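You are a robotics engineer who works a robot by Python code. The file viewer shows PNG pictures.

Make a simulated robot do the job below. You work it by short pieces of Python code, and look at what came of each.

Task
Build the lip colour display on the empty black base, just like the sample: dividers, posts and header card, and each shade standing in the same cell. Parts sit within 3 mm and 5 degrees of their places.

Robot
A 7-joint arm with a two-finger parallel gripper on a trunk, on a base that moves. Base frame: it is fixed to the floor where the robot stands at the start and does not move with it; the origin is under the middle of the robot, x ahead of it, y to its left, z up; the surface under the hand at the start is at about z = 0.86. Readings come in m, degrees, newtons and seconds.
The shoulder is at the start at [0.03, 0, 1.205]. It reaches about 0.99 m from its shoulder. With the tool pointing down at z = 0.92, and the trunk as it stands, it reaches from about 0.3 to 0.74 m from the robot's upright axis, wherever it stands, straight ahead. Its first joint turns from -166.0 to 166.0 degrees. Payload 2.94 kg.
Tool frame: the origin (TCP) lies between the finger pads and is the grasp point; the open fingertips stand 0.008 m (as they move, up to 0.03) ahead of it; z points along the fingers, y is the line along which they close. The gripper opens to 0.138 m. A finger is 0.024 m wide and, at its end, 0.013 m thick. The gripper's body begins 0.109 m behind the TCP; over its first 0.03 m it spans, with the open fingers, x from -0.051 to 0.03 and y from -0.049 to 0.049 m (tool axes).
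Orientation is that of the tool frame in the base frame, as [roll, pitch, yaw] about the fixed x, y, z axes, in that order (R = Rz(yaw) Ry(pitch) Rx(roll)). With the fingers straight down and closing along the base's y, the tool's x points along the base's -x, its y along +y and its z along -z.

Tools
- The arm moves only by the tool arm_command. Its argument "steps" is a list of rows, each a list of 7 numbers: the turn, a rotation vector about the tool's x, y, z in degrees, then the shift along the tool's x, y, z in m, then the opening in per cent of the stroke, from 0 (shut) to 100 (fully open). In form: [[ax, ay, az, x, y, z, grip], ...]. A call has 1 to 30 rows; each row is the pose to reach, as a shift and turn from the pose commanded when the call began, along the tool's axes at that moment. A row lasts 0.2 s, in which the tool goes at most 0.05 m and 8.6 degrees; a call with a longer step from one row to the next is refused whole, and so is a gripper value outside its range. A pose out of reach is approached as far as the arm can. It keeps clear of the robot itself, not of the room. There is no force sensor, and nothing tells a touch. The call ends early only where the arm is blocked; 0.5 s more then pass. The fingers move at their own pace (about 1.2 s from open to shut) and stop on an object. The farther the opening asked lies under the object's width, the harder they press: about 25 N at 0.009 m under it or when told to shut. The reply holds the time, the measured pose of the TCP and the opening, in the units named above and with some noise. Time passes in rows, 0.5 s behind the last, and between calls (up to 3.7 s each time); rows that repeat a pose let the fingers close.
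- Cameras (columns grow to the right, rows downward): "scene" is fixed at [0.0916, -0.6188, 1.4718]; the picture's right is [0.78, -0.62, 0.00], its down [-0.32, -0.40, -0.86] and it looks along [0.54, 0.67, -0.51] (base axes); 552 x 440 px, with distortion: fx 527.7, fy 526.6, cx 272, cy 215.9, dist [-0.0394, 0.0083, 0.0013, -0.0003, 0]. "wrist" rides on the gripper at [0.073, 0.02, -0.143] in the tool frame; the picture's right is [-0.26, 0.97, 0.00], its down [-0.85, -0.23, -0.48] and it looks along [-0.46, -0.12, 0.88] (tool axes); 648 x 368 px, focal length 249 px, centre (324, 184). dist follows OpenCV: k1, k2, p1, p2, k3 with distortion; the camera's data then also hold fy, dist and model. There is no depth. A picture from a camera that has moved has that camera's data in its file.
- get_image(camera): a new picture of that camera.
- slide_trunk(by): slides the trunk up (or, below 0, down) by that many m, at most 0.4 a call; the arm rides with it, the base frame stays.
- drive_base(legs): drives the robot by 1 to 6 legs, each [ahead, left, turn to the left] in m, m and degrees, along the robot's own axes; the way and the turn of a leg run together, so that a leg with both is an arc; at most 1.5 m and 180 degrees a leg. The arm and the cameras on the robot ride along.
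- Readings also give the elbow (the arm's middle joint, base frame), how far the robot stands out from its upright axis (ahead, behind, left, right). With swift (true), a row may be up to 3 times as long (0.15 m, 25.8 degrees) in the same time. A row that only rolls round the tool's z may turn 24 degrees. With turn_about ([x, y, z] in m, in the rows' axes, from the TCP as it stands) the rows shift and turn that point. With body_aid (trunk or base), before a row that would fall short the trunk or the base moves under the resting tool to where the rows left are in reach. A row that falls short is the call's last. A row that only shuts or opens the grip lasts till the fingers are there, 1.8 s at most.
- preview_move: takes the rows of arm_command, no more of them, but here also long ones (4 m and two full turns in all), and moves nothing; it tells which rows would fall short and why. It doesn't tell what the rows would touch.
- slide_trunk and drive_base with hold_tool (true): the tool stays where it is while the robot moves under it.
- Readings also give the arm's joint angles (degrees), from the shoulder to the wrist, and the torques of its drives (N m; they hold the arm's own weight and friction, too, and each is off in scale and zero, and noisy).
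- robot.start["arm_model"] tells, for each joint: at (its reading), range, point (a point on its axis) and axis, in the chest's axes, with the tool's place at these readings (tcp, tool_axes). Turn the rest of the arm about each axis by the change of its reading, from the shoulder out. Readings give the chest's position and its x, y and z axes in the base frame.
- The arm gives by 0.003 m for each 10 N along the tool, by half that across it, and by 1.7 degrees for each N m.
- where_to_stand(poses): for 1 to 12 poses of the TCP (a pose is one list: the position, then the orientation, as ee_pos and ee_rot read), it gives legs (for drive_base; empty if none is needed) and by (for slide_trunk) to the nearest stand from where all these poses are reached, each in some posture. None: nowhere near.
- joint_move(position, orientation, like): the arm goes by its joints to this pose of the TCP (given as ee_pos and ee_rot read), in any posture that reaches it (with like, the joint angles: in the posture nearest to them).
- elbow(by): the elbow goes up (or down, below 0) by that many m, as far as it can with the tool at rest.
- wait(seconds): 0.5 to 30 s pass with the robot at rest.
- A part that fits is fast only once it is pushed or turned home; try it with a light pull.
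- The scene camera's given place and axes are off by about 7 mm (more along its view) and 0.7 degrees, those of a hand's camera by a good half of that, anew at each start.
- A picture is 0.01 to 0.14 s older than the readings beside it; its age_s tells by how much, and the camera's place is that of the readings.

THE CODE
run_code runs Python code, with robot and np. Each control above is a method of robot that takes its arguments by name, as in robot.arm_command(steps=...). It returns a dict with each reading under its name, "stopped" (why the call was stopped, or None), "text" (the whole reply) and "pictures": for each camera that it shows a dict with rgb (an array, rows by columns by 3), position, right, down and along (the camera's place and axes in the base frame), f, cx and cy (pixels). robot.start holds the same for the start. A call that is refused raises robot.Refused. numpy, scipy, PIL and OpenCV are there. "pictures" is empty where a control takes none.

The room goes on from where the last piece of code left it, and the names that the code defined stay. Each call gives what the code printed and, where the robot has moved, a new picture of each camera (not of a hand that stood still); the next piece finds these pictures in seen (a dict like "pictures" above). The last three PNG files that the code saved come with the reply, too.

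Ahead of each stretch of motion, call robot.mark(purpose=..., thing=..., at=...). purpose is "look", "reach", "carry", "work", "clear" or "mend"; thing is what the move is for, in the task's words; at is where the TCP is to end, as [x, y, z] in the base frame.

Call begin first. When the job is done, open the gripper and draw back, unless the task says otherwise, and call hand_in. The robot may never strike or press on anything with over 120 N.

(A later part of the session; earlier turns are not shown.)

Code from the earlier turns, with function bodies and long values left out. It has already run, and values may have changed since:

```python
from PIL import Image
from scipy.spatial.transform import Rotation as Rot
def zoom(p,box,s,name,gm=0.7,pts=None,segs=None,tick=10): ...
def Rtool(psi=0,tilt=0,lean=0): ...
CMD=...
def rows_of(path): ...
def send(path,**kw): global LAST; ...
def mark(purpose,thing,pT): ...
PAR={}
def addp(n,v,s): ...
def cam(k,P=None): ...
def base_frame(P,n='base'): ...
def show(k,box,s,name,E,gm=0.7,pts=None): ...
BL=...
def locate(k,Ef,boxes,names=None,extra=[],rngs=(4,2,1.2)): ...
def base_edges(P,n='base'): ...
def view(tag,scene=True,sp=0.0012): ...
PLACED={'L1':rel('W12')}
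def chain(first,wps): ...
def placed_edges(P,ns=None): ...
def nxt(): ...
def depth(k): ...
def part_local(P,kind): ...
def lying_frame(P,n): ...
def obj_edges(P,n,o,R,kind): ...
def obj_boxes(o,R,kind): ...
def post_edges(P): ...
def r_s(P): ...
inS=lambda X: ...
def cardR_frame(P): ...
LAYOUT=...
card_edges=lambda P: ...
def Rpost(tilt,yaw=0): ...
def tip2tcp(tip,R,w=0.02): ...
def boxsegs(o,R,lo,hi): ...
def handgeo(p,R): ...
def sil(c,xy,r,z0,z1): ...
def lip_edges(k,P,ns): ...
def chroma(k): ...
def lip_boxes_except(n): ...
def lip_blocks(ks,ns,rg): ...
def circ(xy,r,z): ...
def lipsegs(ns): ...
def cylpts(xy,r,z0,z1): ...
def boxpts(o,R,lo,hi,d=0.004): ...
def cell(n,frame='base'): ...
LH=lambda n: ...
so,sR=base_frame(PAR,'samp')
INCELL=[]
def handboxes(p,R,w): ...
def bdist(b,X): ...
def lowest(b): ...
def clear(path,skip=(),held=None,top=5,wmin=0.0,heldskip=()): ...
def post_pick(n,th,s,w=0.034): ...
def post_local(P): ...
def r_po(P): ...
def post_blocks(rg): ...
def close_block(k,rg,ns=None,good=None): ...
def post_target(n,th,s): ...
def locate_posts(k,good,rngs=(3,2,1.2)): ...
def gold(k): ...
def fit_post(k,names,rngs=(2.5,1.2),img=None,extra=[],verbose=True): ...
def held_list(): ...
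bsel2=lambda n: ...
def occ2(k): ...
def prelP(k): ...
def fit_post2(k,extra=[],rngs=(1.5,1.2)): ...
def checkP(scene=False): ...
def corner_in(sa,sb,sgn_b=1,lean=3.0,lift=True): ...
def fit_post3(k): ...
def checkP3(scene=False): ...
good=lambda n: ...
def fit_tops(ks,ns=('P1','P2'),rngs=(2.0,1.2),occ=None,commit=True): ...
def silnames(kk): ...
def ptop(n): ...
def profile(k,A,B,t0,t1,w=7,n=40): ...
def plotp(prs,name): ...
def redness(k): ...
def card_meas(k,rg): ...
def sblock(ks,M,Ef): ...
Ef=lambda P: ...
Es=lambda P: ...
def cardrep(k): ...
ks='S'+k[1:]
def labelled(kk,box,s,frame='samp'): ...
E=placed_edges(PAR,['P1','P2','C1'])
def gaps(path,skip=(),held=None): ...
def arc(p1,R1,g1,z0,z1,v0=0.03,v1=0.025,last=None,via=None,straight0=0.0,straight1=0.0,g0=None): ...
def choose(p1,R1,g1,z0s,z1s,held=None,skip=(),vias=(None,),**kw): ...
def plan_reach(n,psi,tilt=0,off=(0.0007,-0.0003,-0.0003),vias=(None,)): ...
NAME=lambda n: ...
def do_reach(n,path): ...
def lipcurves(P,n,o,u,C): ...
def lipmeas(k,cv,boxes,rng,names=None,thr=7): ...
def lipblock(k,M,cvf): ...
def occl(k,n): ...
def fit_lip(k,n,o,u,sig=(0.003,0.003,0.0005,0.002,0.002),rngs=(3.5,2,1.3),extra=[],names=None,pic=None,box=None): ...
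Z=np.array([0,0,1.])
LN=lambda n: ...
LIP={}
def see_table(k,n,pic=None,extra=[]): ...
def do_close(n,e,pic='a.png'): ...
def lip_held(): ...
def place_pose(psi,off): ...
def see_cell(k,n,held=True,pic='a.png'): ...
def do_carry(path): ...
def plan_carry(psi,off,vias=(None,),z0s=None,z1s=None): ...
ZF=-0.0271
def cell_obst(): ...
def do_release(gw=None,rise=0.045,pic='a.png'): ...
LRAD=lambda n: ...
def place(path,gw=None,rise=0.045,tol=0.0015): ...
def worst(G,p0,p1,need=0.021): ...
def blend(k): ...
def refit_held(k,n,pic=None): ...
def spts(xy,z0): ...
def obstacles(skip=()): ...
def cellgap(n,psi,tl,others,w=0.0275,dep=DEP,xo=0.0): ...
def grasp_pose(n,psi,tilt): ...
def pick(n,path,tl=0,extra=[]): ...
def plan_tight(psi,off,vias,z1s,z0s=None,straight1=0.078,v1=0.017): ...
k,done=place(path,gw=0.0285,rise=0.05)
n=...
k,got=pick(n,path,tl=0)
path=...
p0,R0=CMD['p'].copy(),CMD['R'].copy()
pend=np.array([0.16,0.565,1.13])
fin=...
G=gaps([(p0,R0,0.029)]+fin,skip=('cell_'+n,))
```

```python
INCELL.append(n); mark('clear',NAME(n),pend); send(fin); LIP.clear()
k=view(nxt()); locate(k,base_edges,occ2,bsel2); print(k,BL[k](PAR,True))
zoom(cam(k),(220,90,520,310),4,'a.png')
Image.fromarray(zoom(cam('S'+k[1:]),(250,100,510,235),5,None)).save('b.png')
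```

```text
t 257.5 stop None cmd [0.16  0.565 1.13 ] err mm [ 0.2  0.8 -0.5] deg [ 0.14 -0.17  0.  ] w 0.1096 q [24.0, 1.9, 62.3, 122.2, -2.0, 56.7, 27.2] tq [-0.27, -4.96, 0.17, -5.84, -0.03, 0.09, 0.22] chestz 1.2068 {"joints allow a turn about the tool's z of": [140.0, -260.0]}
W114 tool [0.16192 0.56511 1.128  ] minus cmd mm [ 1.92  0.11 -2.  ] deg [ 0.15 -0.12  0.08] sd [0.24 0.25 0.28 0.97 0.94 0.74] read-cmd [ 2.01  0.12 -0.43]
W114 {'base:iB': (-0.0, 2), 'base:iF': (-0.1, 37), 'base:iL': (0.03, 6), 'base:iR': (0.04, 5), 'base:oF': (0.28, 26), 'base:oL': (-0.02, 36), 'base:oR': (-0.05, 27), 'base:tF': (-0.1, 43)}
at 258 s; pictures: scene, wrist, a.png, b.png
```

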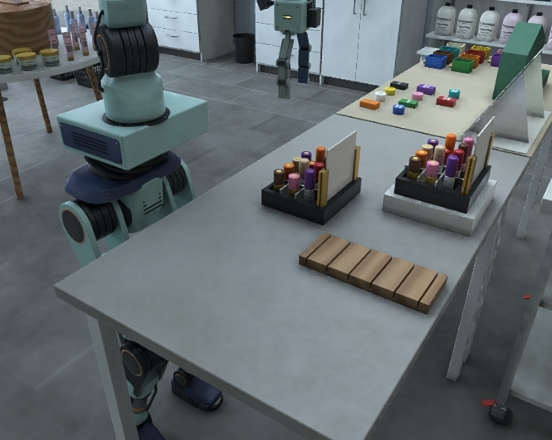

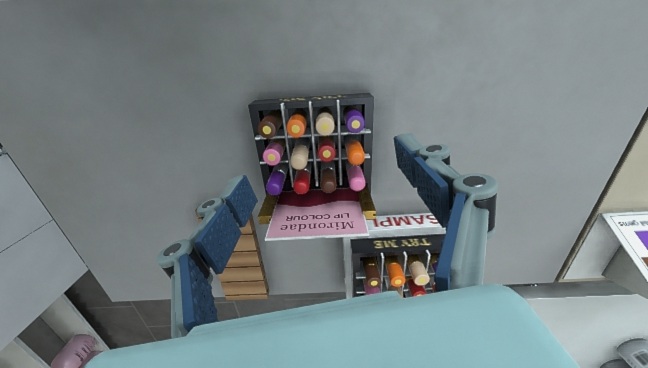

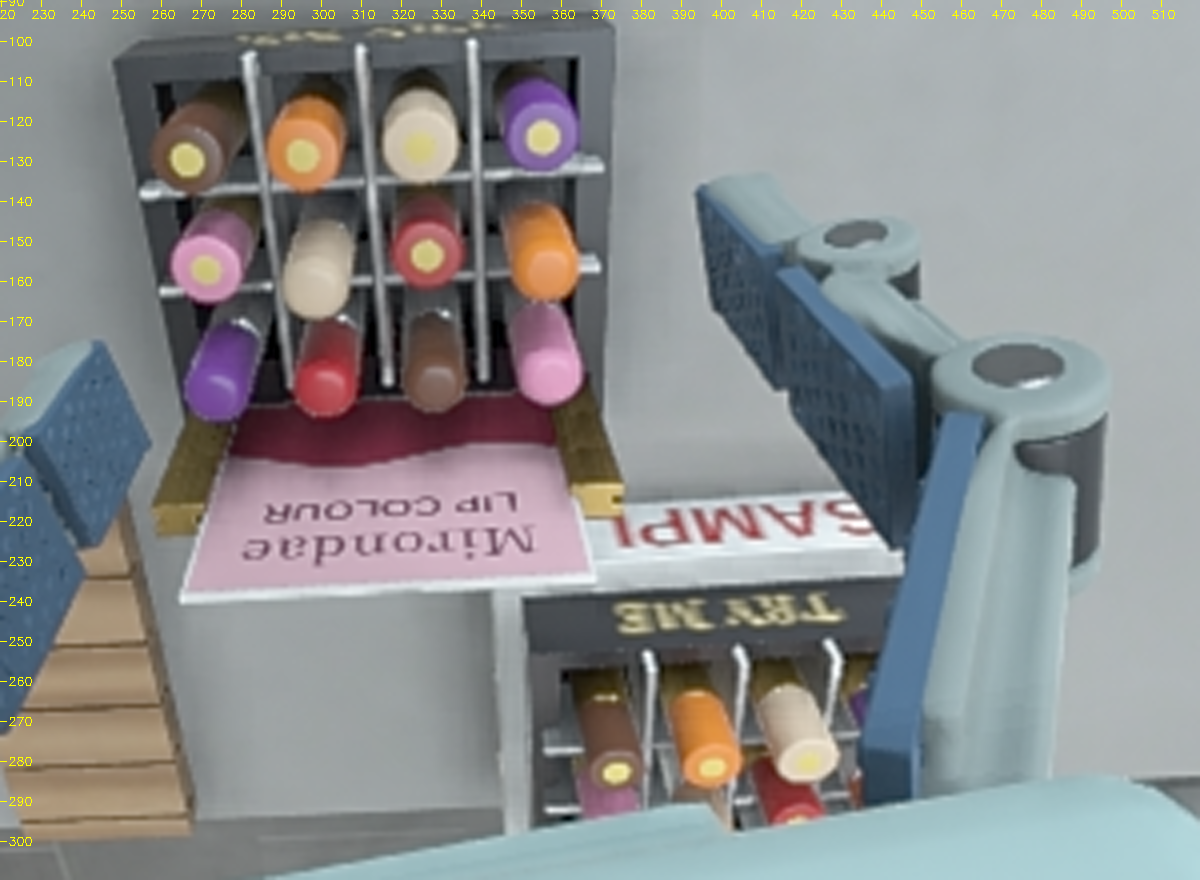

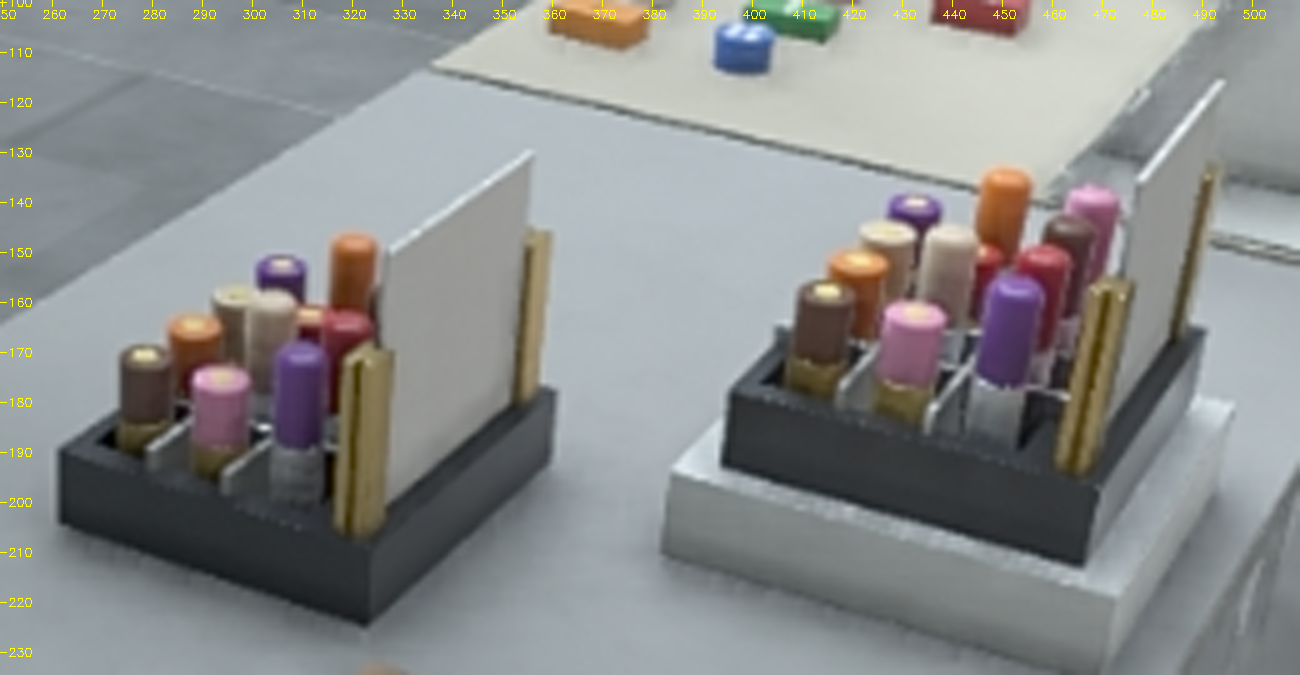

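```python
import io,contextlib
bo,bR=base_frame(PAR)
for m in LAYOUT:
    try:
        with contextlib.redirect_stdout(io.StringIO()):
            o,u=fit_lip(k,m,cell(m)+[0,0,ZF],Z,sig=(0.002,0.002,0.0002,0.004,0.004),names=LN(m),rngs=(2.2,1.3))
        top=o+u*LH(m); print('%-8s top from cell middle mm'%m,np.round((bR.T@(top-cell(m)))[:2]*1000,1),'lean',np.round(np.degrees(u[:2]),1))
    except Exception as ex: print(m,'no fit',ex)
E=placed_edges(PAR,list(PLACED))
show(k,(240,90,390,250),7,'a.png',{a:b for a,b in E.items() if 'top' in a or 'cap' in a or a.startswith('C1:end')})
# my parts' places drawn onto the sample, and onto my display, in the scene picture
so,sR=base_frame(PAR,'samp'); Es={a:tuple(so+sR@(bR.T@(x-bo)) for x in b) for a,b in E.items() if a[0] in'CP' and('top' in a or 'cap' in a or a.startswith('C1'))}
ks='S'+k[1:]; Eb={a:b for a,b in E.items() if a in Es}
Image.fromarray(np.hstack([show(ks,(255,110,365,230),7,None,Eb),show(ks,(390,105,500,225),7,None,Es)])).save('b.png')
for nme,(o,R) in PLACED.items(): print(nme,np.round(o*1000,1),np.round(Rot.from_matrix(R).as_rotvec(degrees=True),1))
```

```text
brownG   top from cell middle mm [-0.2  0.1] lean [ 0.  -0.2]
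orangeG  top from cell middle mm [ 0.7 -0.8] lean [0.4 0.1]
beigeG   top from cell middle mm [ 0.5 -0.7] lean [0.1 0.1]
purpleG  top from cell middle mm [-0.4  0.6] lean [0.1 0. ]
pinkG    top from cell middle mm [-0.  -0.1] lean [-0.1 -0.1]
beigeS   top from cell middle mm [0.8 0.9] lean [-0.1  0.2]
redG     top from cell middle mm [-0.6 -0.6] lean [-0.1 -0. ]
orangeS  top from cell middle mm [-1.  -0.6] lean [-0.1 -0. ]
purpleS  top from cell middle mm [-0.   0.2] lean [-0.2  0. ]
redS     top from cell middle mm [ 0.4 -0.1] lean [-0.1 -0.1]
brownS   top from cell middle mm [ 1.1 -0.8] lean [-0.2 -0.1]
pinkS    top from cell middle mm [-0.3  0.7] lean [0. 0.]
Traceback (most recent call last):
  File "code135", line 9, in <module>
    E=placed_edges(PAR,list(PLACED))
  File "code44", line 7, in placed_edges
    o,R=placed_frame(P,n)
        ~~~~~~~~~~~~^^^^^
  File "code44", line 3, in placed_frame
    o,R=PLACED[n]; d=P['pl'+n]; bo,bR=base_frame(P); return bo+bR@(o+d[:3]),bR@rv(d[3:])@R
                     ~^^^^^^^^
KeyError: 'plS1'
at 258 s; pictures: none, as the robot has not moved
```

```python
for m in PLACED:
    if 'pl'+m not in PAR: addp('pl'+m,np.zeros(6),[0.001]*6)
E=placed_edges(PAR,list(PLACED))
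show(k,(240,90,390,250),7,'a.png',{a:b for a,b in E.items() if 'top' in a or (a[0]=='P' and 'cap' in a) or a.startswith('C1:end')})
so,sR=base_frame(PAR,'samp'); Es={a:tuple(so+sR@(bR.T@(x-bo)) for x in b) for a,b in E.items() if a[0] in'CP' and('top' in a or 'cap' in a or a.startswith('C1'))}
ks='S'+k[1:]; Eb={a:b for a,b in E.items() if a in Es}
Image.fromarray(np.hstack([show(ks,(255,110,365,230),7,None,Eb),show(ks,(390,105,500,225),7,None,Es)])).save('b.png')
for nme,(o,R) in PLACED.items(): print(nme,np.round(o*1000,1),np.round(Rot.from_matrix(R).as_rotvec(degrees=True),1))
```

```text
S1 [ -0.2  39.3 -28.4] [  0.2   0.3 -90.1]
L1 [ 19.6  -0.8 -28.9] [-0.1  0.8 -0.4]
L2 [-20.   -0.8 -28.8] [-0.1  0.1 -0.3]
S2 [ -0.3  -0.3 -29. ] [  0.2   0.2 -90. ]
S3 [ -0.4 -40.4 -29.7] [  0.5   0.3 -89.8]
P1 [ 80.5  75.6 -29.4] [-0.3  0.2 -0.1]
P2 [ 80.  -74.7 -28.7] [ 0.3  0.2 -0.1]
C1 [80.6  0.8  0.4] [-0.  -0.  -0.1]
at 258 s; pictures: a.png, b.png
```

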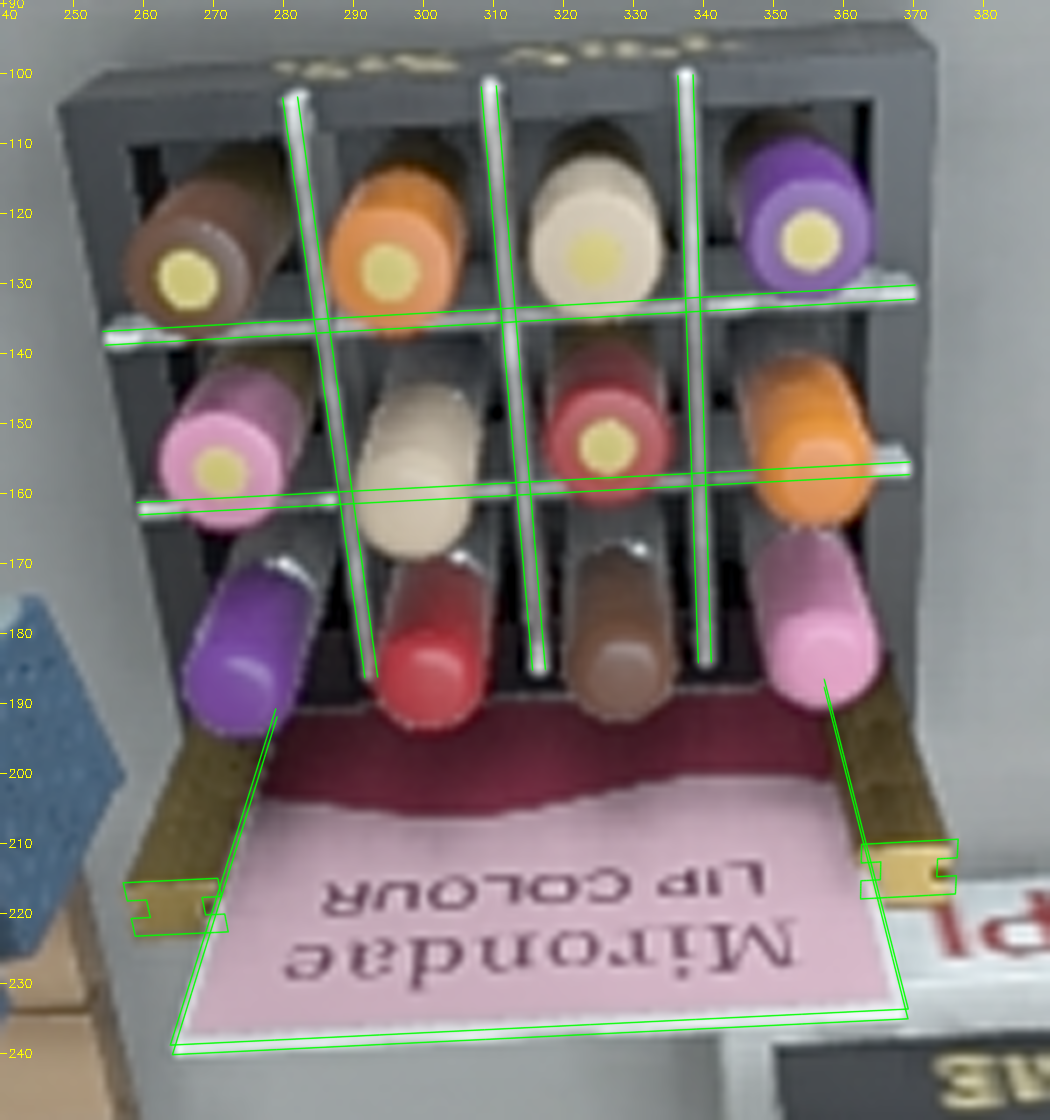

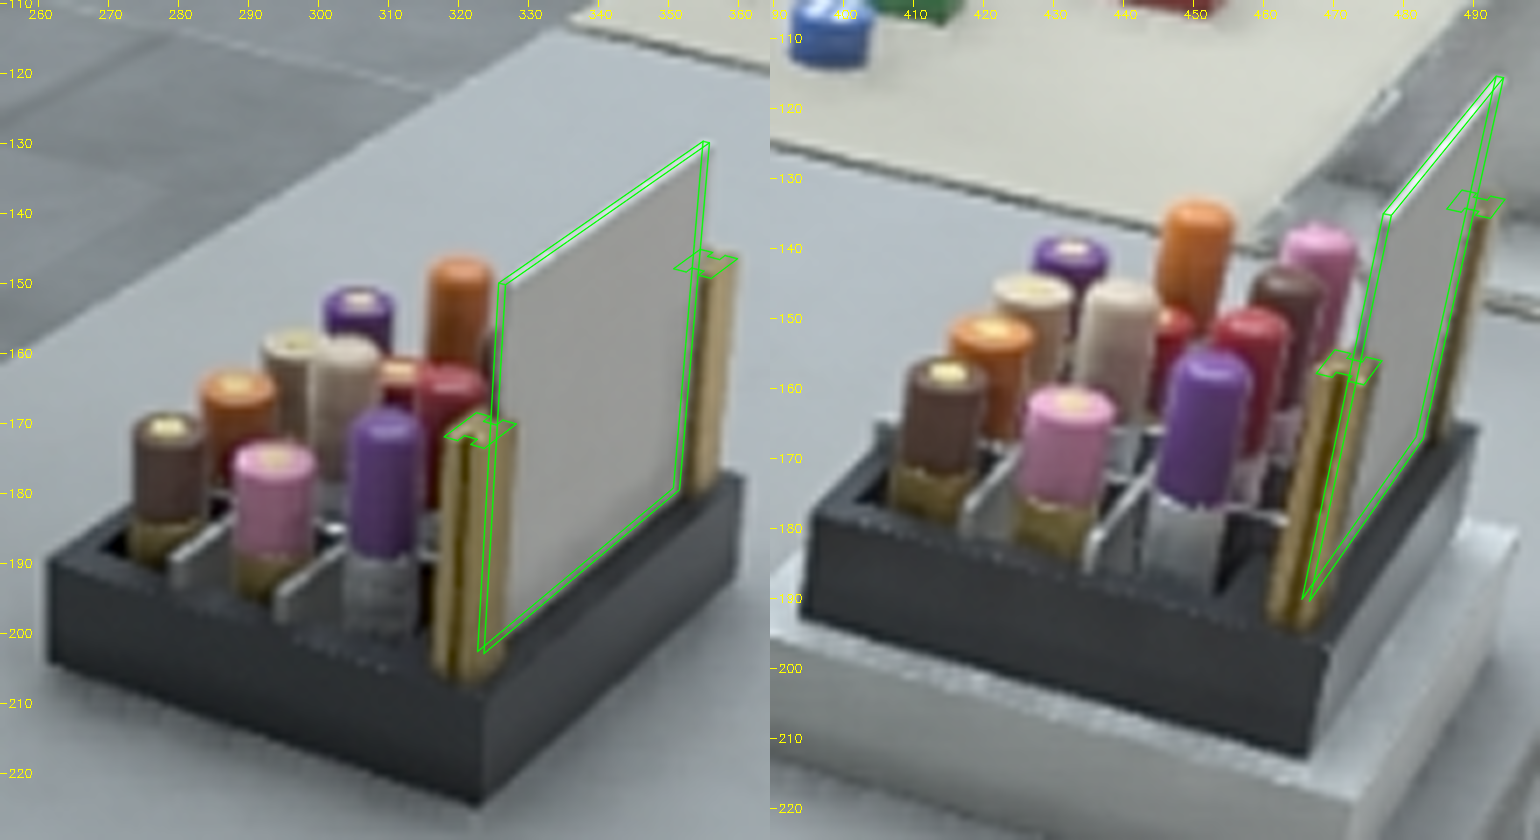

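Request:
hand_in()

```text
Handed in.
```

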